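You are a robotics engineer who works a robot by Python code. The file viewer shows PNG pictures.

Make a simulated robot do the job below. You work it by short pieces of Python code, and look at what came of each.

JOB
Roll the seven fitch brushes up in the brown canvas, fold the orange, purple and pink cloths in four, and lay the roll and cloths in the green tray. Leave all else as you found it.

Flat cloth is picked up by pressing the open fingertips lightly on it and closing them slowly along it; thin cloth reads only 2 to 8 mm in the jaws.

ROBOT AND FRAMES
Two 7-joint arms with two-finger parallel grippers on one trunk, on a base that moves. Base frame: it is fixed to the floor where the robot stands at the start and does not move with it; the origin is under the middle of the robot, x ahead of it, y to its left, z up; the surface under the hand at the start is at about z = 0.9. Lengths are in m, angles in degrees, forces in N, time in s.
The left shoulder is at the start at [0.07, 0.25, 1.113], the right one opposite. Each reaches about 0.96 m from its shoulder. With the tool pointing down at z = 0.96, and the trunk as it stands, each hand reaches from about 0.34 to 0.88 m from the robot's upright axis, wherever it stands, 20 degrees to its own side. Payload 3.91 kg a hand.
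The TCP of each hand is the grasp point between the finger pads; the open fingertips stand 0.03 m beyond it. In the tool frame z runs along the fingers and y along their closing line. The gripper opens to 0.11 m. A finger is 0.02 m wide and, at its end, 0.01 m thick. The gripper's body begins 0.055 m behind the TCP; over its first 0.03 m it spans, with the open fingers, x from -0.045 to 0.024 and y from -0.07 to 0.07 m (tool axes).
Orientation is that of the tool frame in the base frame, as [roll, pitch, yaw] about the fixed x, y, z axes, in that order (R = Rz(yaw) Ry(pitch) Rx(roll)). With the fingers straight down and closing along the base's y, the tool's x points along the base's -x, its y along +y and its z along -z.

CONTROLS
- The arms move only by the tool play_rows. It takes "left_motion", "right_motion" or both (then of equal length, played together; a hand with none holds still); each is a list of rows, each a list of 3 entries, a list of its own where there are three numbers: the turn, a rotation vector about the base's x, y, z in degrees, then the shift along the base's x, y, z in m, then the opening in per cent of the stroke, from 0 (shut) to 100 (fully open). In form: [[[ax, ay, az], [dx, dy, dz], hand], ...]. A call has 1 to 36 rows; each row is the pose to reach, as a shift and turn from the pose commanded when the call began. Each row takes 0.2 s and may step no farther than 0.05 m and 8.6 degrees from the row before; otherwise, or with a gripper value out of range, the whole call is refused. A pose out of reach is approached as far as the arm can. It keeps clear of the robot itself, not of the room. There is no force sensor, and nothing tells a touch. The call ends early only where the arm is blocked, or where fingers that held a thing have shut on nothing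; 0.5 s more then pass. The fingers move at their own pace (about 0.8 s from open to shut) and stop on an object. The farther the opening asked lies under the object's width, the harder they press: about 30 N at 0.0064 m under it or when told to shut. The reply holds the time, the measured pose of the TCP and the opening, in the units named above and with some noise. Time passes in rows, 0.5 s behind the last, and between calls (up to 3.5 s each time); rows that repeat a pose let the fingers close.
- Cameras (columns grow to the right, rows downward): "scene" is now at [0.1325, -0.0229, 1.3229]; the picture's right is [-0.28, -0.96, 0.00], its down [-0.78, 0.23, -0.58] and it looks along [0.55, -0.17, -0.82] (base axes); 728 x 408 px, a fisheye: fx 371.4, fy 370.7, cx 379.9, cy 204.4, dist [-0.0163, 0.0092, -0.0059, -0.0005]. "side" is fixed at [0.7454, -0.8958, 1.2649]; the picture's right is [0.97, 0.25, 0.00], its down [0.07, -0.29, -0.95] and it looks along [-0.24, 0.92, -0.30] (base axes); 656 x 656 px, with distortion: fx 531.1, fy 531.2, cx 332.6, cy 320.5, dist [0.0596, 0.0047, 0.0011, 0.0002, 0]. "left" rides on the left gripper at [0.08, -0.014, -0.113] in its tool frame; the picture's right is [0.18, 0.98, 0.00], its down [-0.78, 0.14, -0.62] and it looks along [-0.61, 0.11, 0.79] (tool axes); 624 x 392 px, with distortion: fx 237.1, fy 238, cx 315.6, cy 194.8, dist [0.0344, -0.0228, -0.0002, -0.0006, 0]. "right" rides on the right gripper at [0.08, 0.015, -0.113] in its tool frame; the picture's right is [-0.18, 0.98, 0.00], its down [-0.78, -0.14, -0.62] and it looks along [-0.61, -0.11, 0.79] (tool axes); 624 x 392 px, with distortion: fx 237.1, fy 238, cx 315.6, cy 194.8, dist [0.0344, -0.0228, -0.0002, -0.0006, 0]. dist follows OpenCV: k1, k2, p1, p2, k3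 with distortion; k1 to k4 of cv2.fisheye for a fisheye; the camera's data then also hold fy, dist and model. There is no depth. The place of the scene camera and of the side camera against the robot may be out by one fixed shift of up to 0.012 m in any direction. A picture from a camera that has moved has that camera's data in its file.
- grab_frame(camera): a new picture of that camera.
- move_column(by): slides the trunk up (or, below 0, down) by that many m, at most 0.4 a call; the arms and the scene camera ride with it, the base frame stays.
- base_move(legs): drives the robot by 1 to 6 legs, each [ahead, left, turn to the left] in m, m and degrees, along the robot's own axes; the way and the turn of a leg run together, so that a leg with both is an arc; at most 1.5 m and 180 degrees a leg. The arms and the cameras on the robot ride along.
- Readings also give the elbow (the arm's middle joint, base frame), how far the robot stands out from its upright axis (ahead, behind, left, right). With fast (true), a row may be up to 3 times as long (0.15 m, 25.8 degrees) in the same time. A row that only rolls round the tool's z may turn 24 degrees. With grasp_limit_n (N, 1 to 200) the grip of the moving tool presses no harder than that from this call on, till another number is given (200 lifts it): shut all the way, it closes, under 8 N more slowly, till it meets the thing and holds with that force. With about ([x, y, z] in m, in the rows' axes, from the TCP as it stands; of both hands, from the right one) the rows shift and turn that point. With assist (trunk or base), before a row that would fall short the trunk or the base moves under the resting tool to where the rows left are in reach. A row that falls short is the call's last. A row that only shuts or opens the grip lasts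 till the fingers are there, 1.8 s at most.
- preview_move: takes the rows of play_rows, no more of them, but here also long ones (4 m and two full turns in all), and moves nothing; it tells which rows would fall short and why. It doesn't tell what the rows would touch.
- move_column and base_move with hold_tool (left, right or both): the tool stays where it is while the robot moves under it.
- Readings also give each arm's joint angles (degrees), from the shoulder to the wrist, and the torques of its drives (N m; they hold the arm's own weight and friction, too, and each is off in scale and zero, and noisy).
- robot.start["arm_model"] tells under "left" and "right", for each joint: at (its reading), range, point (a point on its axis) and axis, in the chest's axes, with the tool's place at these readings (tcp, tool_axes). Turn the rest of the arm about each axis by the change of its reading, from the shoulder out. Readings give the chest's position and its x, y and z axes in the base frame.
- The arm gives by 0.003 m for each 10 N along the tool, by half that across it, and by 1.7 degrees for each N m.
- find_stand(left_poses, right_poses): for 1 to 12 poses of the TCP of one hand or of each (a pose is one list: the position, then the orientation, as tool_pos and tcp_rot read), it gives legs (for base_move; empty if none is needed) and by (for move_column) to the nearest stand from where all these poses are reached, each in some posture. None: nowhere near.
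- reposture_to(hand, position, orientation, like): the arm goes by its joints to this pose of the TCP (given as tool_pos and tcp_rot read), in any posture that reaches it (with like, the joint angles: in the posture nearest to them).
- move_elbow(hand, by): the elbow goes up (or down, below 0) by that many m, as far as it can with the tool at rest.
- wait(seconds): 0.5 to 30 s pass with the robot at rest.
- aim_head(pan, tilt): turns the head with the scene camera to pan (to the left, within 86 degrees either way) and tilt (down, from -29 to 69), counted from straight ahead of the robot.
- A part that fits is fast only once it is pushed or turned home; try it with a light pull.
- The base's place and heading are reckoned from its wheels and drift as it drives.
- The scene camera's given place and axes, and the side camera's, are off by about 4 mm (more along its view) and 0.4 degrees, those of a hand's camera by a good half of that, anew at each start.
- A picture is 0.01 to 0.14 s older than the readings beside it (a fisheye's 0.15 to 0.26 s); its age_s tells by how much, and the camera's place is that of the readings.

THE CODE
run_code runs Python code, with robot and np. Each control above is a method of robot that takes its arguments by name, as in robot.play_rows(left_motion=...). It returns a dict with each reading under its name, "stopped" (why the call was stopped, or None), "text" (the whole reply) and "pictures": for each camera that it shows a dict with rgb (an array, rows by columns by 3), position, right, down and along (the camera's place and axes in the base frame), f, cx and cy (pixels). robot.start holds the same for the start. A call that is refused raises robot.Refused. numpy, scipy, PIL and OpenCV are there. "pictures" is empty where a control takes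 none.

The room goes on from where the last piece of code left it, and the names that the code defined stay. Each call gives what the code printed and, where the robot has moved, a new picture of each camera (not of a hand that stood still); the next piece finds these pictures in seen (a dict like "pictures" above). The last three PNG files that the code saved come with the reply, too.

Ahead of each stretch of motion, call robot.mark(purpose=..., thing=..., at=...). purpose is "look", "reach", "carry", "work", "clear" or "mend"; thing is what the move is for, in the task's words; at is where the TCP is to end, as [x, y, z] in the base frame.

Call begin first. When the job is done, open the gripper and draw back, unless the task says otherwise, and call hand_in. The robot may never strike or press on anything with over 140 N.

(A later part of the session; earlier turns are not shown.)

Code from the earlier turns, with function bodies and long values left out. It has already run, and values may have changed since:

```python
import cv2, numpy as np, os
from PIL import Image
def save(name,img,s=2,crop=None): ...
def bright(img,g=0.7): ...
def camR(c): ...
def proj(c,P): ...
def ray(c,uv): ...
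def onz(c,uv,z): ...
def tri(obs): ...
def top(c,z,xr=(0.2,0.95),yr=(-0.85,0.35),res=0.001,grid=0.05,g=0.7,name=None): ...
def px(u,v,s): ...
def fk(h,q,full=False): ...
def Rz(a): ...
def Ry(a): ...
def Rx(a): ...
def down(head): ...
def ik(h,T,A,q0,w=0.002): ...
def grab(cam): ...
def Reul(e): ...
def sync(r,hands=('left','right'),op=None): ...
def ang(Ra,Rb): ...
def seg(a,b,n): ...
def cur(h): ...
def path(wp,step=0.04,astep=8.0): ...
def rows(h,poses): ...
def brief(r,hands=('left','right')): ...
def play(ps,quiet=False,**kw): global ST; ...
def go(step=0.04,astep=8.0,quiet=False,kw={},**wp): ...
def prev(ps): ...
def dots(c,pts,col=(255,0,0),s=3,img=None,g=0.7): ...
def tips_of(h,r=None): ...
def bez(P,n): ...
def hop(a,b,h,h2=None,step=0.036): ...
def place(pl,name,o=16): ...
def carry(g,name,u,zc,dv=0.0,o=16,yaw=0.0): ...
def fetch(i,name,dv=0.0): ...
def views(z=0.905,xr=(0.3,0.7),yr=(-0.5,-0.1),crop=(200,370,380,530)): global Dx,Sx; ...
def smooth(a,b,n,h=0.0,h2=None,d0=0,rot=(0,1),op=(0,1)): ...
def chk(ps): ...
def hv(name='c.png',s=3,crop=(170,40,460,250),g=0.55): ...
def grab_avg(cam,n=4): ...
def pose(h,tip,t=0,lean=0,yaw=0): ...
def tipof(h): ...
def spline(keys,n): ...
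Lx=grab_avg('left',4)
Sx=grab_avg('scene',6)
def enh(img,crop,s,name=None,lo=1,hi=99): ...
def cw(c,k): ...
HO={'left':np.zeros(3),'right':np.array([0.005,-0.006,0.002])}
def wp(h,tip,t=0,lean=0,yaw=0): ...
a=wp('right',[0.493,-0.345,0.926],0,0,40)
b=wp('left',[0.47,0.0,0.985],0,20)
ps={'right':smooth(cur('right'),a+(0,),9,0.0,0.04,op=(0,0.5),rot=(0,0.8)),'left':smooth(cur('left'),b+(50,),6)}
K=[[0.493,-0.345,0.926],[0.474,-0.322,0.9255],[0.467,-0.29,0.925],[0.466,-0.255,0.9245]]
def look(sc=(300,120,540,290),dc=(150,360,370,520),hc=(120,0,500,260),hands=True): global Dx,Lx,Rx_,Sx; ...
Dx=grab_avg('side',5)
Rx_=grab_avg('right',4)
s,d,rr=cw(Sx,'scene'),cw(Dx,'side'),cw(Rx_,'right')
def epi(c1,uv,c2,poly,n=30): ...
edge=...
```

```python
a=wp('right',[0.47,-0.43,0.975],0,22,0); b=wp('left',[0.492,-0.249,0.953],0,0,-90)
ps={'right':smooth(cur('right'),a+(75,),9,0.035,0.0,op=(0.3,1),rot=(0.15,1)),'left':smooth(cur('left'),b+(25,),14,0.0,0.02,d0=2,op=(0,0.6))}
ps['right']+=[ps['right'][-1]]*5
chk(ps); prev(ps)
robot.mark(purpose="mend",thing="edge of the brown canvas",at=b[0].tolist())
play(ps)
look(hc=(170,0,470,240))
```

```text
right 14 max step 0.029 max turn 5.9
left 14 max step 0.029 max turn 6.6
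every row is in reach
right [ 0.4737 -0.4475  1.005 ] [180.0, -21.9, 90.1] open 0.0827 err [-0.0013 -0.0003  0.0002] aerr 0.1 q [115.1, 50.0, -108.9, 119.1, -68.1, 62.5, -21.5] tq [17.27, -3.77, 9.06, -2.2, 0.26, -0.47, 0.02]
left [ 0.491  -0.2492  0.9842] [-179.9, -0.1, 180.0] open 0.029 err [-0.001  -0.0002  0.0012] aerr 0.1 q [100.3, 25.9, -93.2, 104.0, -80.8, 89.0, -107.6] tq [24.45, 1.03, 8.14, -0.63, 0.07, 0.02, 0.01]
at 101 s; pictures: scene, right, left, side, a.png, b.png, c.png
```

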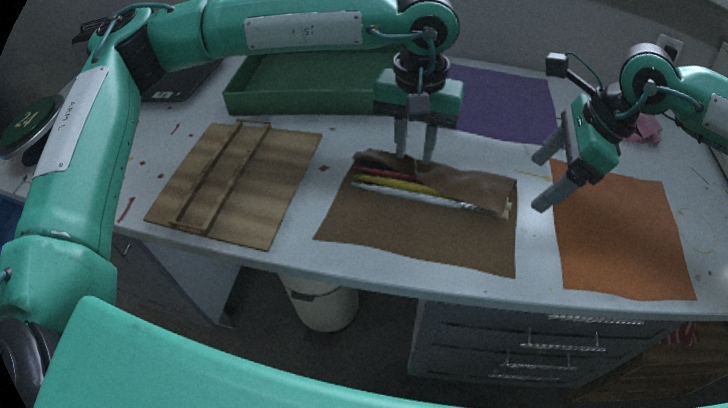

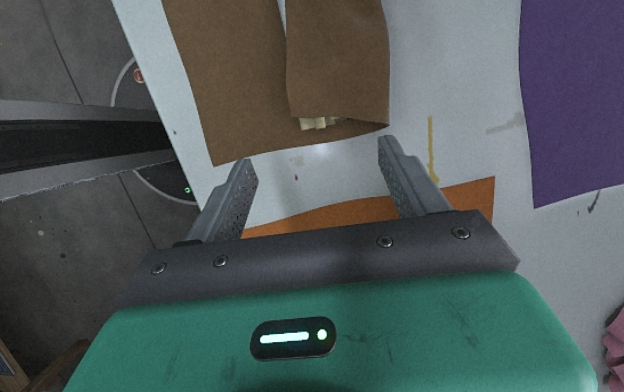

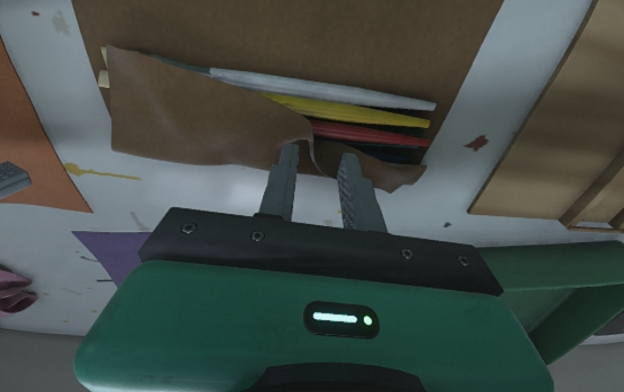

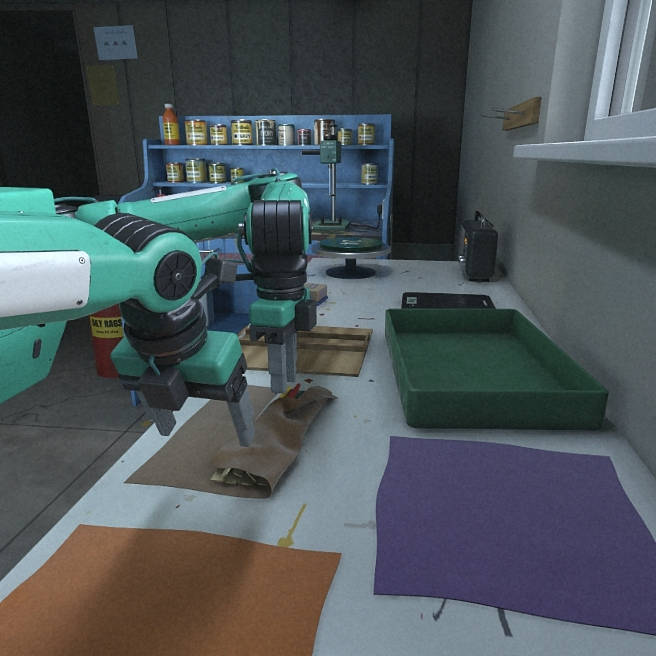

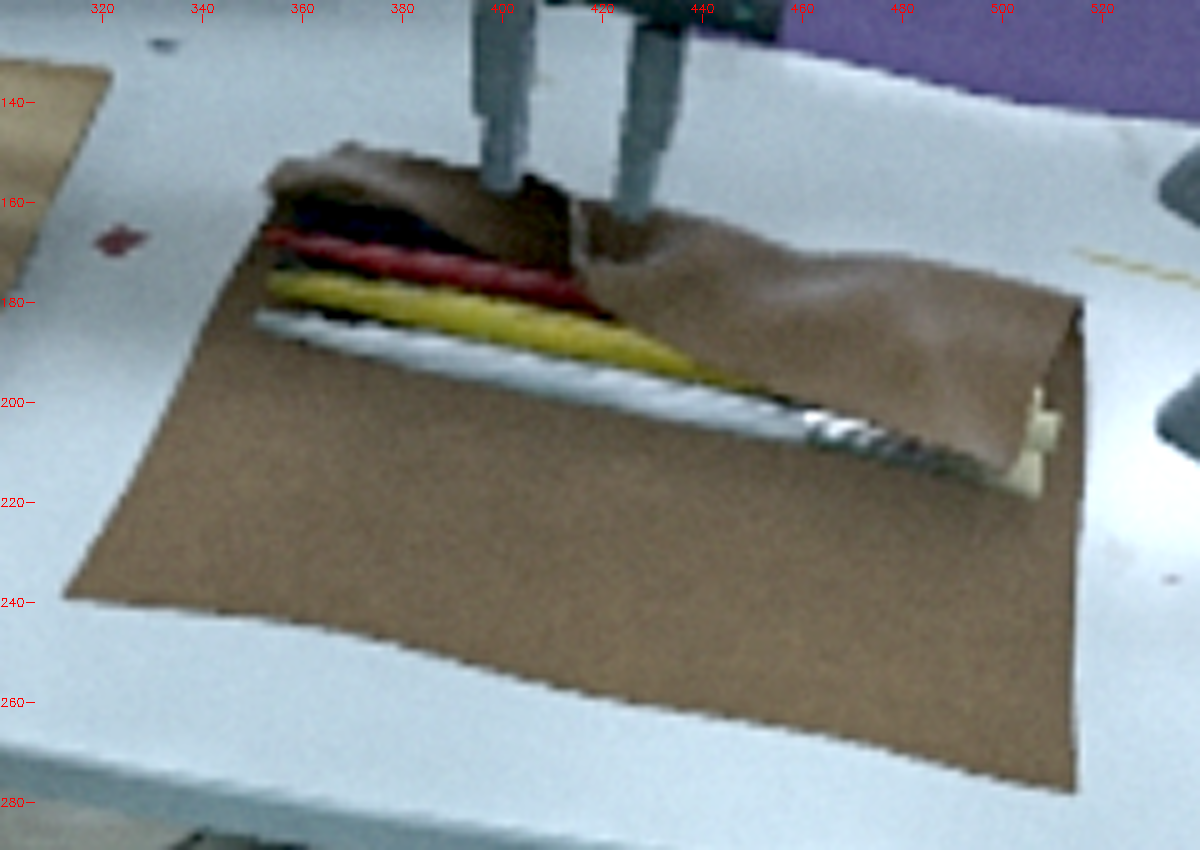

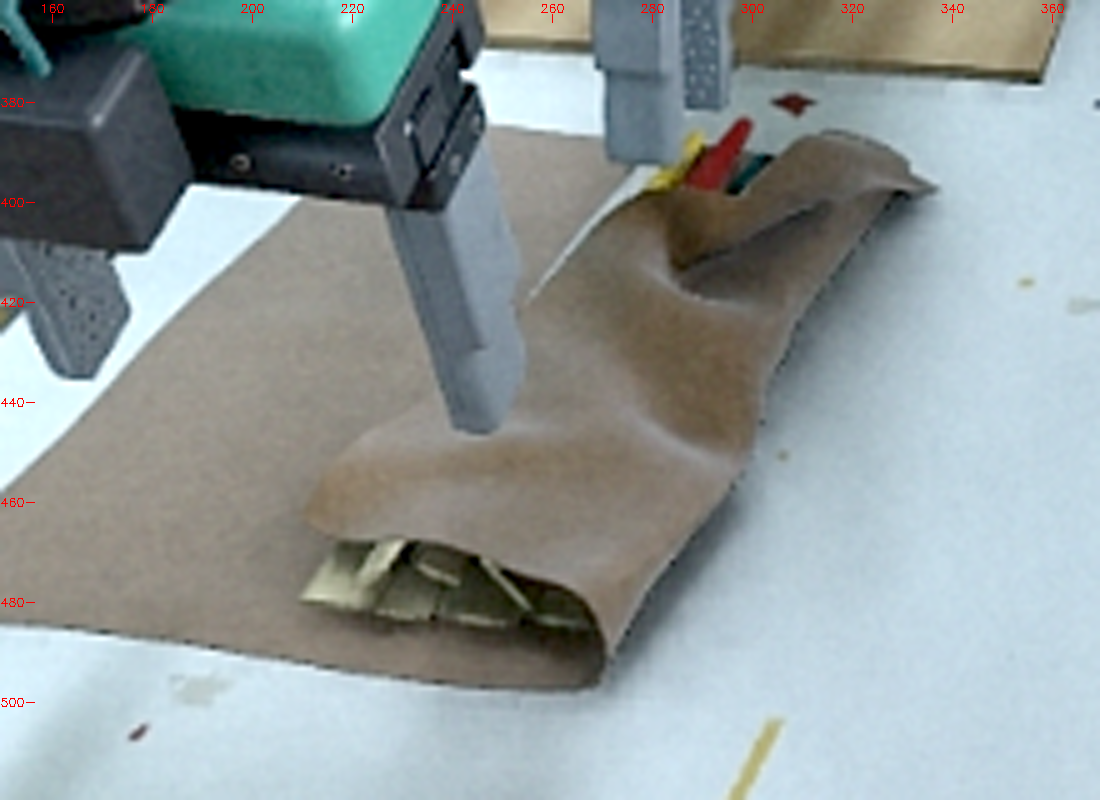

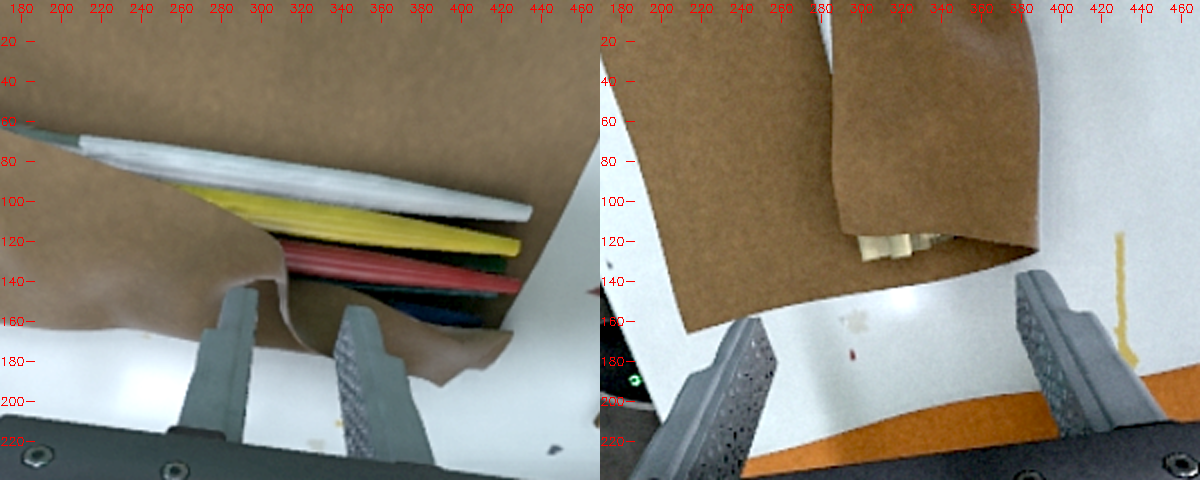

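```python
g=wp('left',[0.493,-0.2505,0.9205],0,0,-90)
robot.mark(purpose="mend",thing="edge of the brown canvas",at=g[0].tolist())
r=go(left=[g+(25,3),g+(0,2),g+(0,1)])
hv()
```

```text
left [ 0.4913 -0.2512  0.9519] [179.8, 0.2, -180.0] open 0.0018 err [-0.0017 -0.0007  0.0014] aerr 0.3 q [97.8, 25.6, -94.8, 104.4, -84.0, 86.9, -106.9] tq [23.68, 1.24, 8.15, -0.26, 0.1, 0.06, -0.02]
at 108 s; pictures: scene, left, side, c.png
```

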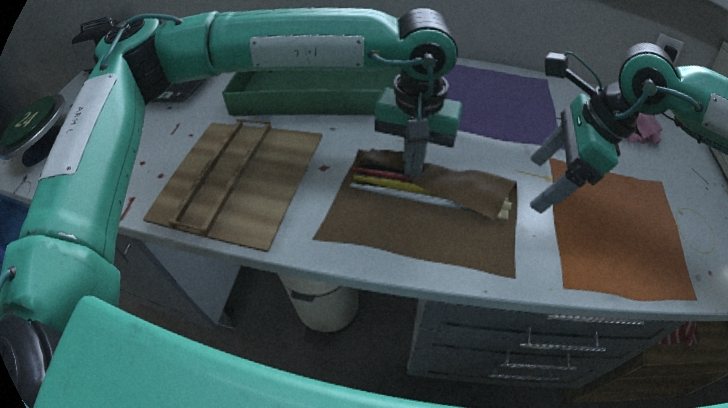

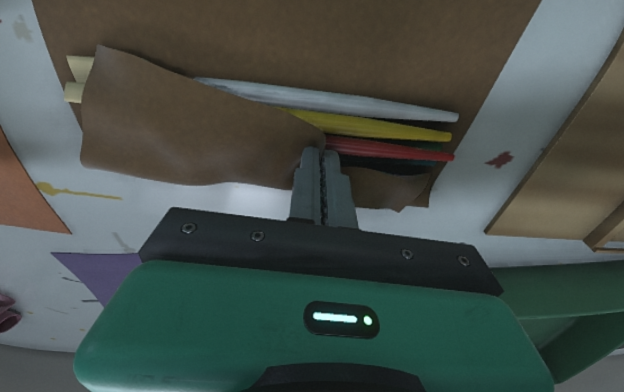

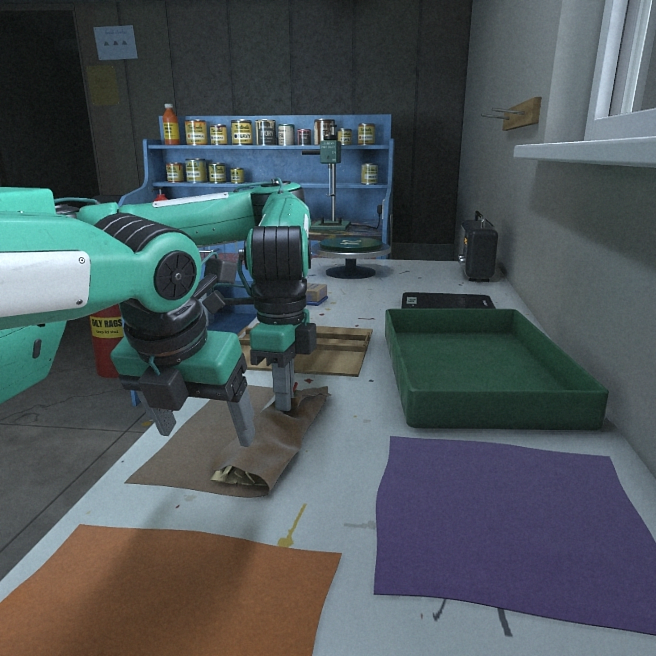

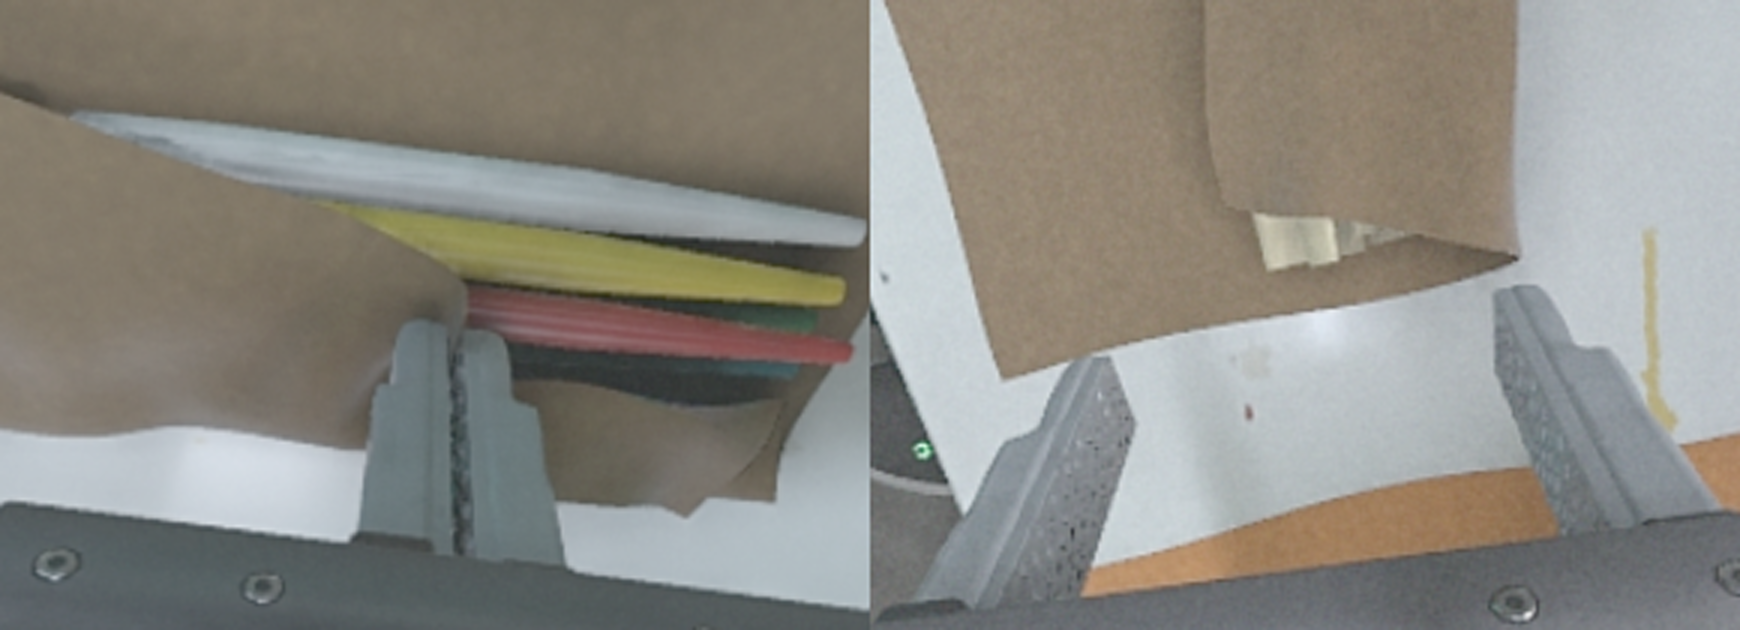

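```python
K=[[0.493,-0.2505,0.9205,0,0,-90],[0.492,-0.255,0.955,3,0,-60],[0.475,-0.26,0.968,12,4,-28],[0.447,-0.262,0.950,28,8,-4],[0.427,-0.262,0.920,42,10,0]]
ps={'left':[wp('left',k[:3],*k[3:])+(0,) for k in spline(K,16)]}
chk(ps); prev(ps)
robot.mark(purpose="work",thing="fold the brown canvas over the brushes",at=ps['left'][-1][0].tolist())
play(ps); look(hc=(170,0,470,240))
```

```text
left 16 max step 0.012 max turn 8.6
every row is in reach
left [ 0.406  -0.2575  0.943 ] [-137.7, -7.5, -96.7] open 0.0018 err [-0.0012 -0.0007  0.001 ] aerr 0.2 q [97.6, 31.9, -103.2, 140.3, -136.6, 80.6, 16.8] tq [18.77, -0.13, 5.88, 0.38, -0.66, 0.23, -0.05]
at 112 s; pictures: scene, left, side, a.png, b.png, c.png
```

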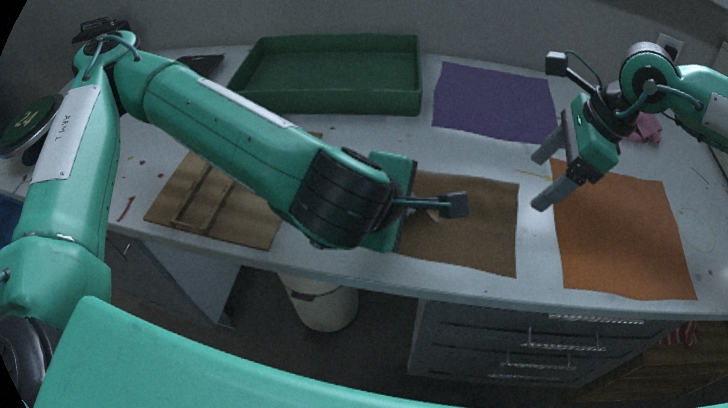

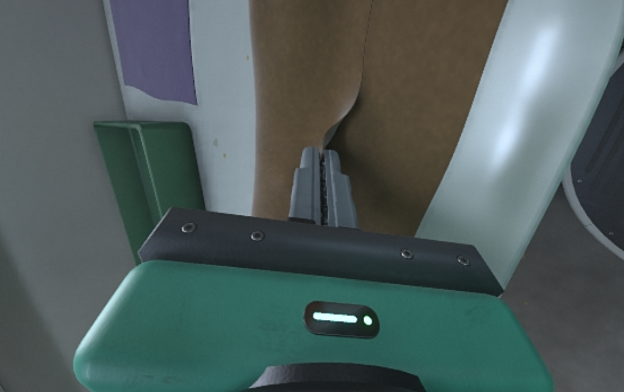

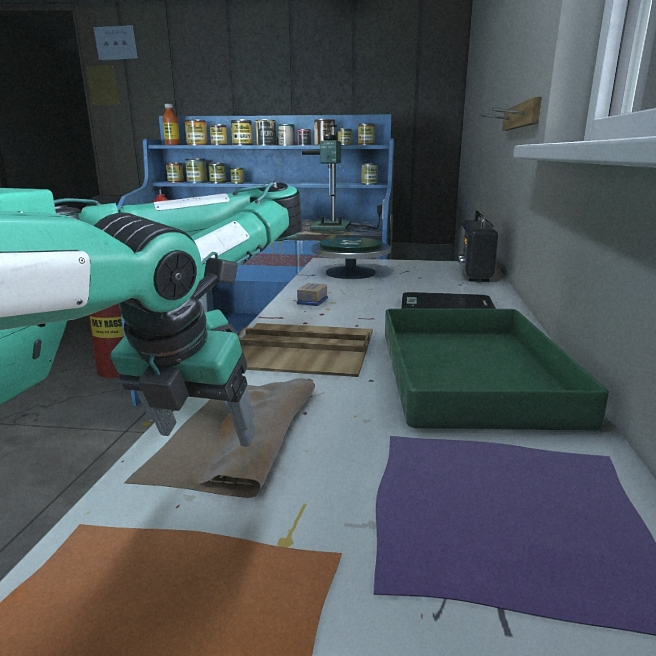

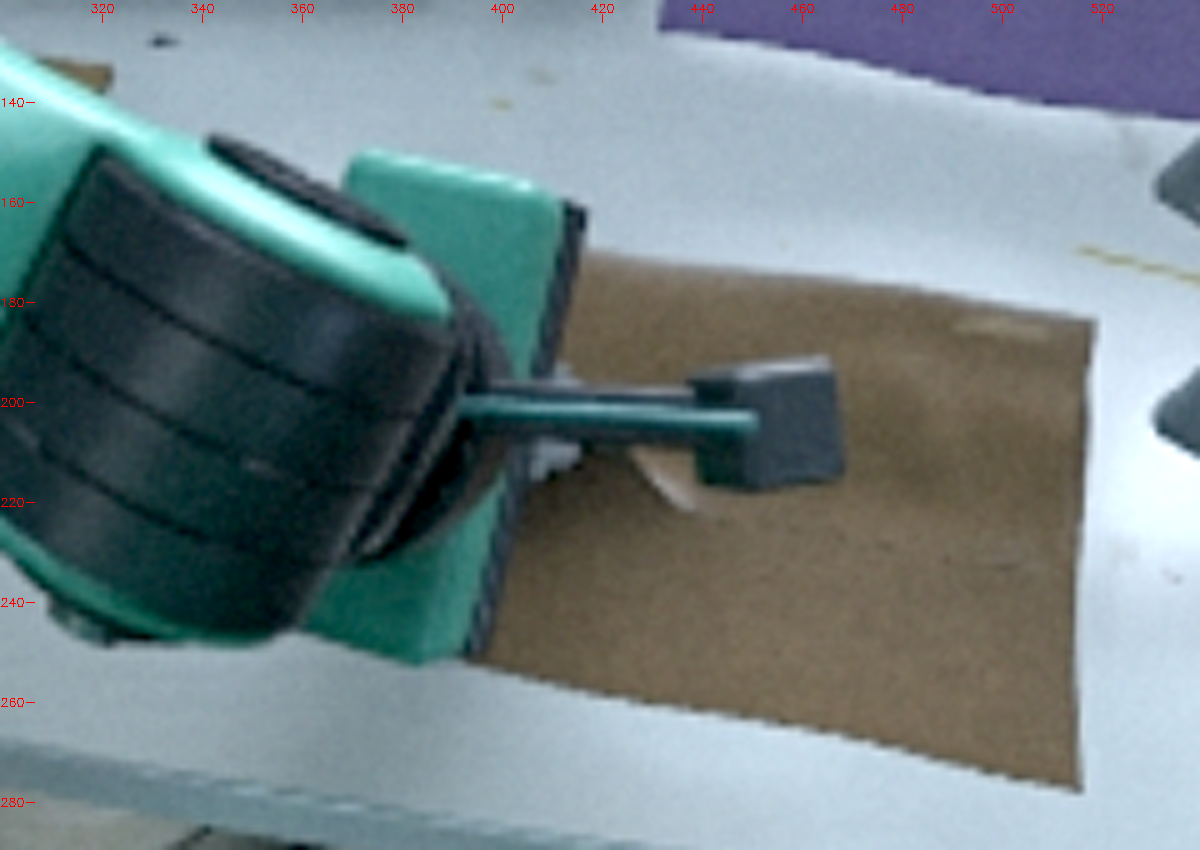

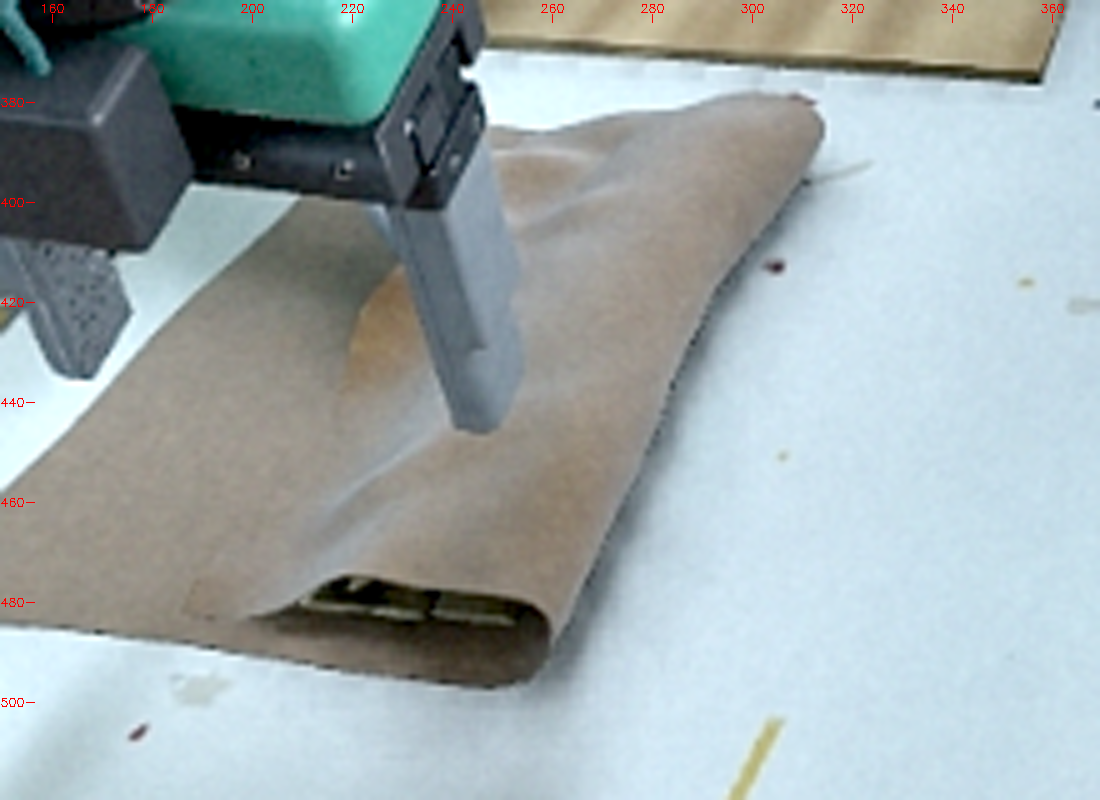

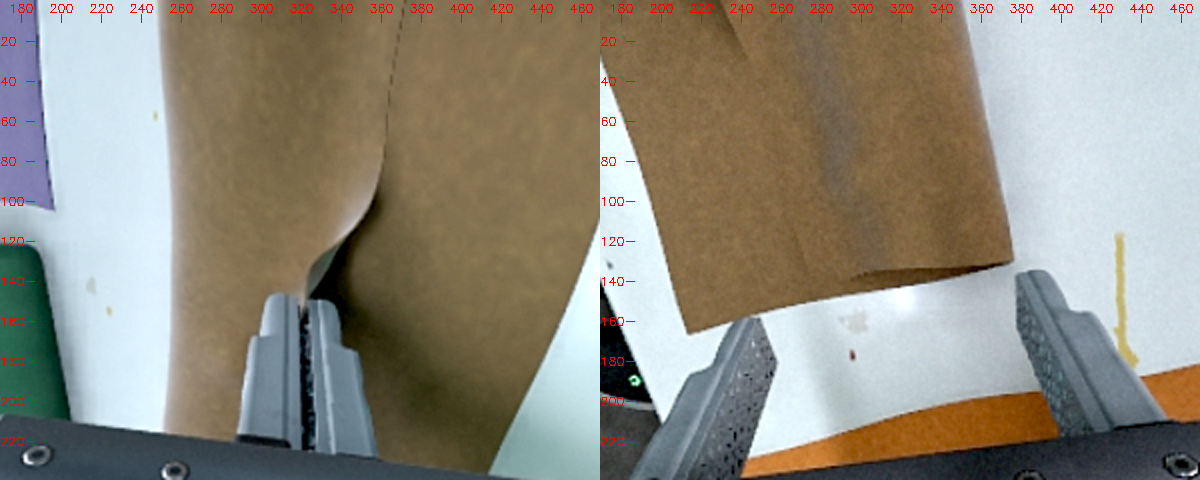

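```python
t0=np.array([0.427,-0.262,0.920])
a=wp('left',t0+[0.003,0,0],42,10); b=wp('left',t0+[-0.016,0.004,0.020],34,12)
c=wp('left',[0.378,-0.198,0.922],0,32)
robot.mark(purpose="clear",thing="brown canvas",at=b[0].tolist())
go(left=[a+(12,1),b+(18,2)],quiet=True)
e=wp('right',[0.468,-0.308,0.945],0,12)
ps={'left':smooth(cur('left'),c+(18,),7,0.015,0.015),'right':smooth(cur('right'),e+(88,),9,0,0.01,d0=3,rot=(0.4,1))}
ps['left']+=[ps['left'][-1]]*2
chk(ps); prev(ps)
robot.mark(purpose="reach",thing="brown canvas with the brushes",at=e[0].tolist())
play(ps); look(hc=(120,0,500,240))
```

```text
left 9 max step 0.016 max turn 5.6
right 9 max step 0.028 max turn 1.9
every row is in reach
left [ 0.3771 -0.1816  0.9477] [-179.9, -32.0, -90.0] open 0.0195 err [-0.0009  0.0005  0.0003] aerr 0.1 q [92.1, 56.8, -92.9, 129.8, -76.6, 59.0, -26.2] tq [16.87, -0.32, 6.85, 0.46, 0.25, -0.44, 0.03]
right [ 0.472  -0.3199  0.9772] [-179.8, -11.7, 90.0] open 0.0957 err [-0.001   0.0003  0.0009] aerr 0.4 q [113.8, 25.7, -109.9, 110.0, -70.9, 63.1, -7.1] tq [20.67, 0.56, 9.58, -2.43, 0.1, -0.32, 0.0]
at 116 s; pictures: scene, right, left, side, a.png, b.png, c.png
```

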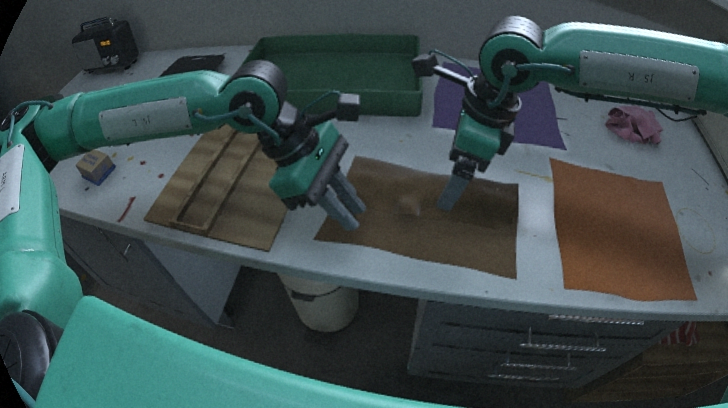

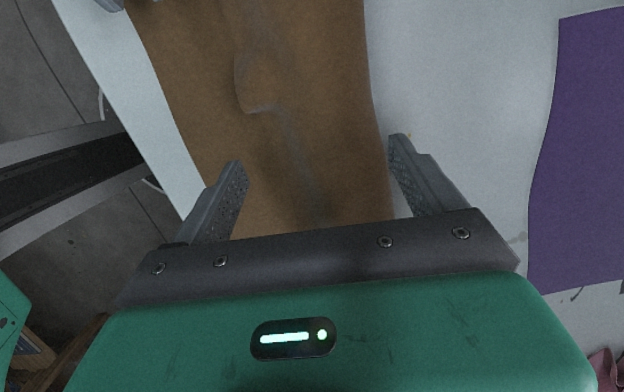

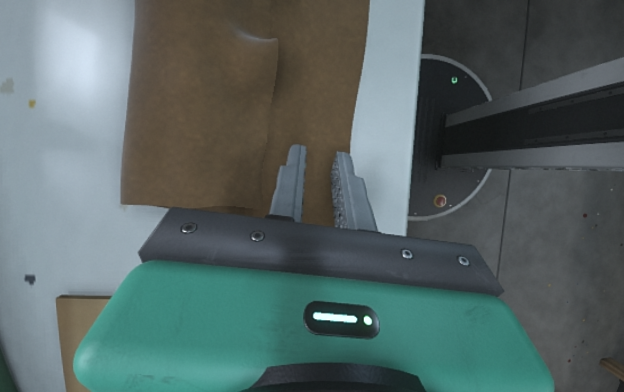

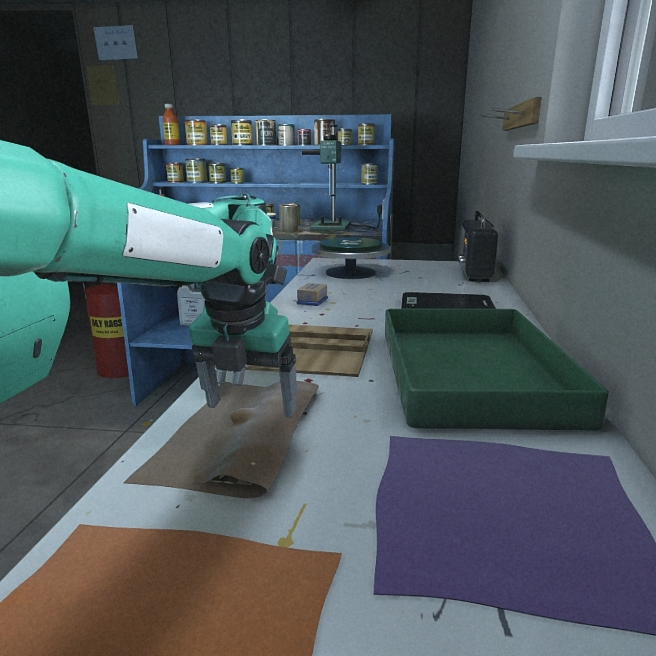

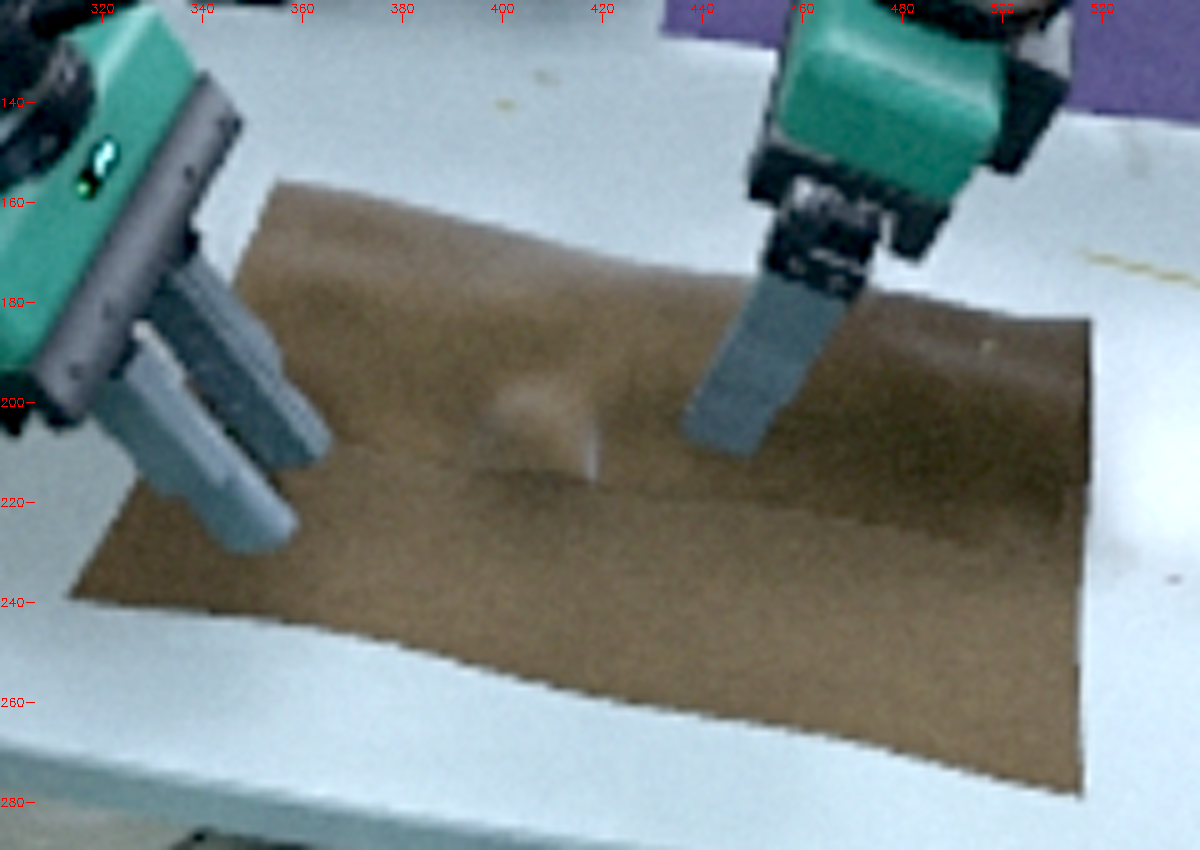

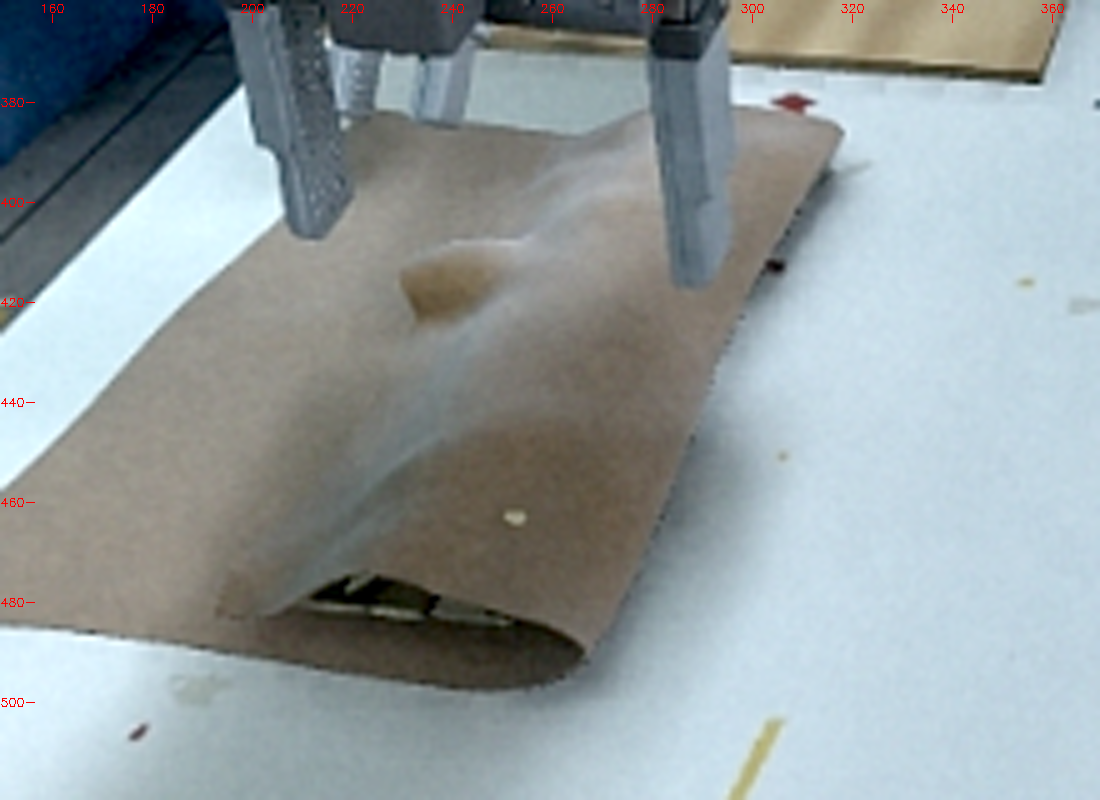

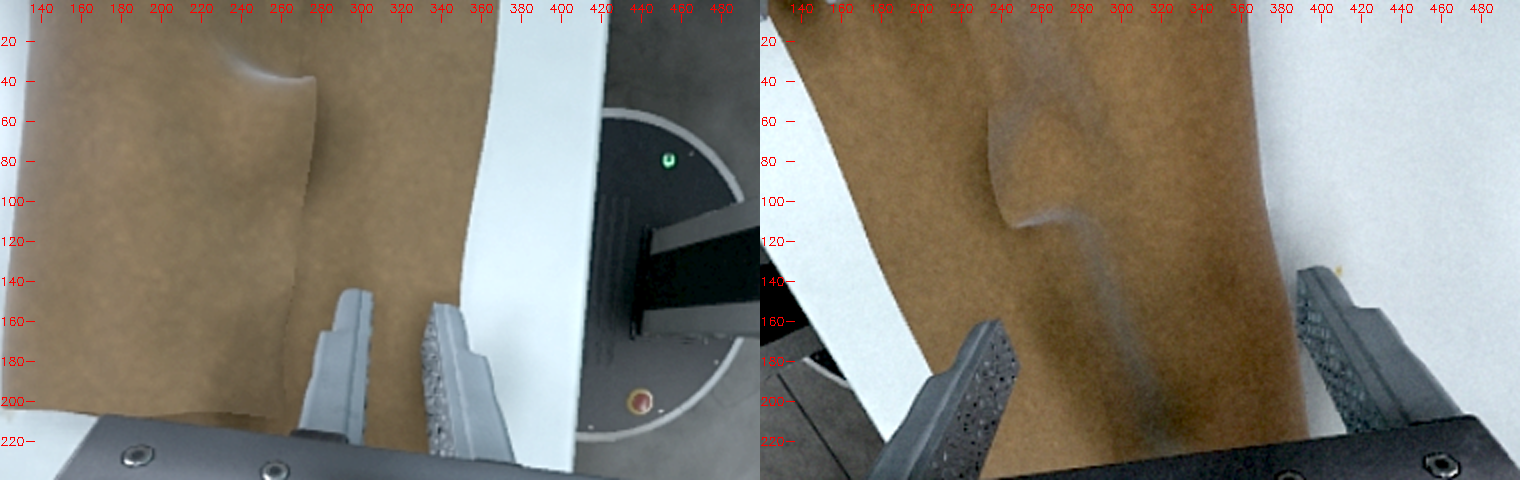

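```python
def tops(z=0.899,xr=(0.32,0.58),cams=('left','right','scene','side'),yr=(-0.46,-0.12),res=0.0005,name='a.png'):
    D={'left':Lx,'right':Rx_,'scene':Sx,'side':Dx}; ims=[]
    for k in cams:
        im=top(cw(D[k],k),z,res=res,xr=xr,yr=yr,grid=0.02 if res<0.0007 else 0.05,g=0.55); ims.append(im)
    if len(ims)==4: im=np.vstack([np.hstack(ims[:2]),np.hstack(ims[2:])])
    else: im=np.hstack(ims)
    Image.fromarray(im).save(name)
tops()
```

```text
at 116 s; pictures: a.png
```

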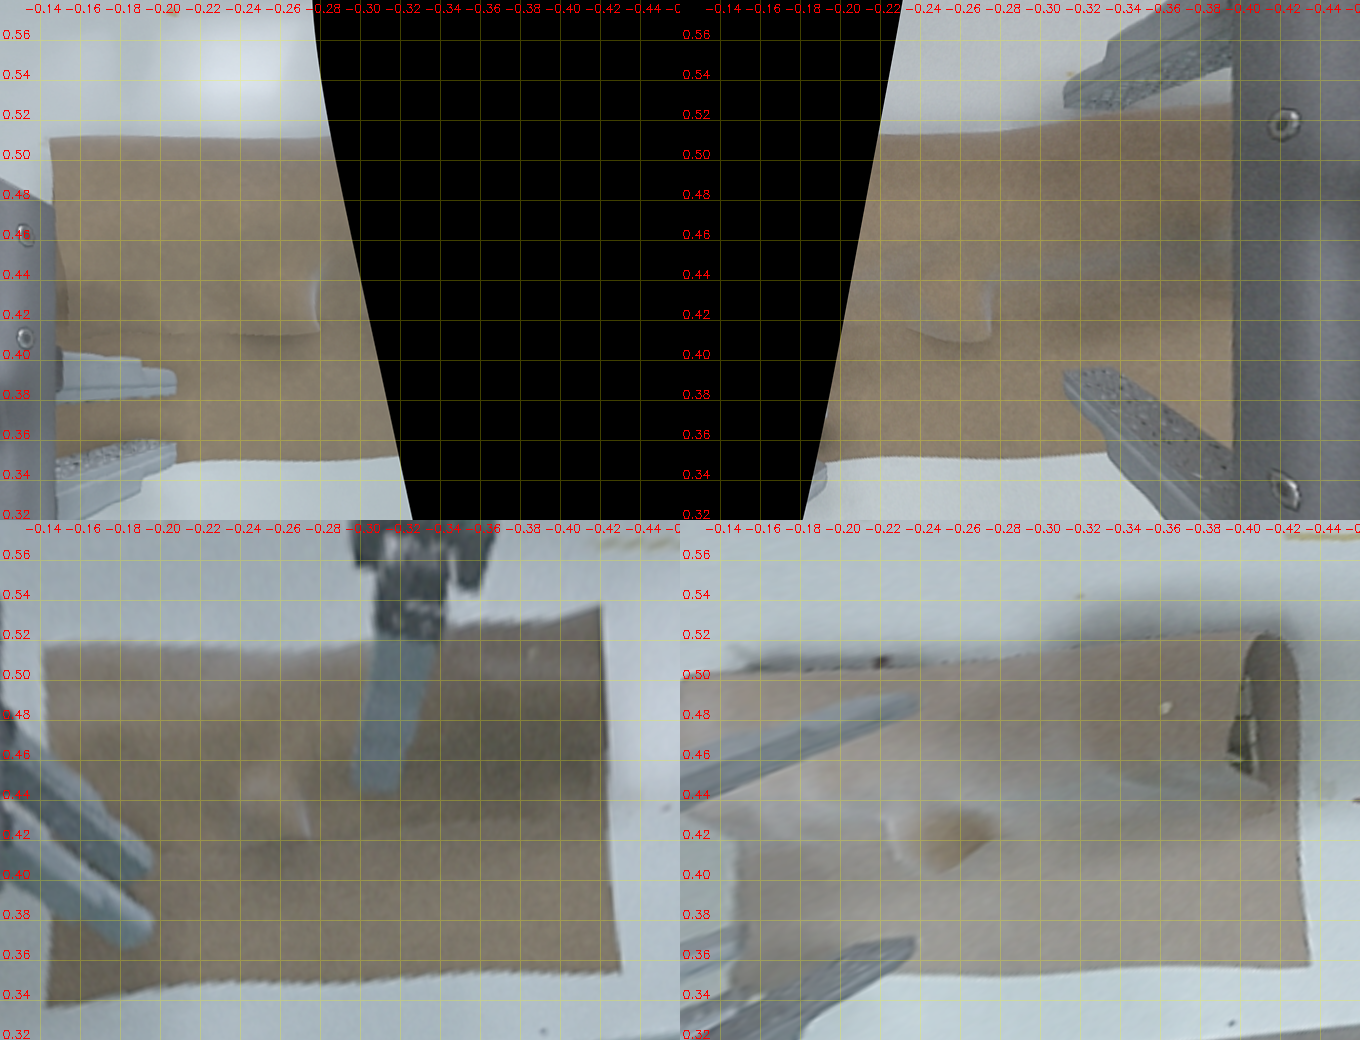

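```python
def jaw(h,xn,w,y,z,t=0,lean=0,yaw=0):
    """near finger's inner tip edge at (xn,y,z); opening w"""
    _,R=pose(h,[0,0,0],t,lean,yaw); cdir=R[:,1]*np.sign(R[0,1])
    return wp(h,np.array([xn,y,z])+cdir*w/2,t,lean,yaw)+(w/0.11*100,)
lp=wp('left',[0.379,-0.198,0.9012],0,32)
robot.mark(purpose="work",thing="snug the brown canvas round the brushes",at=jaw('right',0.468,0.075,-0.308,0.9055,0,12)[0].tolist())
go(left=[lp+(18,4)],right=[jaw('right',0.423,0.108,-0.308,0.9055,0,12)+(4,)])
go(right=[jaw('right',0.468,0.075,-0.308,0.9055,0,12)+(7,)])
look(hc=(120,0,500,240))
```

```text
left [ 0.3774 -0.1824  0.9306] [-179.8, -32.2, -90.1] open 0.0195 err [-0.0016 -0.0003  0.004 ] aerr 0.3 q [90.0, 56.7, -93.8, 129.6, -78.9, 57.6, -26.8] tq [13.32, 1.44, 4.13, 0.48, -0.17, 0.52, -0.12]
right [ 0.4803 -0.3203  0.9374] [179.8, -11.7, 90.2] open 0.1078 err [-0.0017 -0.0001  0.0006] aerr 0.4 q [110.3, 25.0, -112.2, 109.2, -75.2, 60.3, -6.9] tq [20.47, -0.17, 9.36, -1.81, 0.1, -0.43, -0.09]
right [ 0.5088 -0.3205  0.9374] [-179.6, -12.0, 90.1] open 0.075 err [-0.0017 -0.0003  0.0006] aerr 0.4 q [109.4, 24.6, -112.2, 104.0, -72.7, 61.1, -12.2] tq [21.0, -0.03, 9.16, -2.14, 0.06, -0.26, -0.07]
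at 119 s; pictures: scene, right, left, side, a.png, b.png, c.png
```

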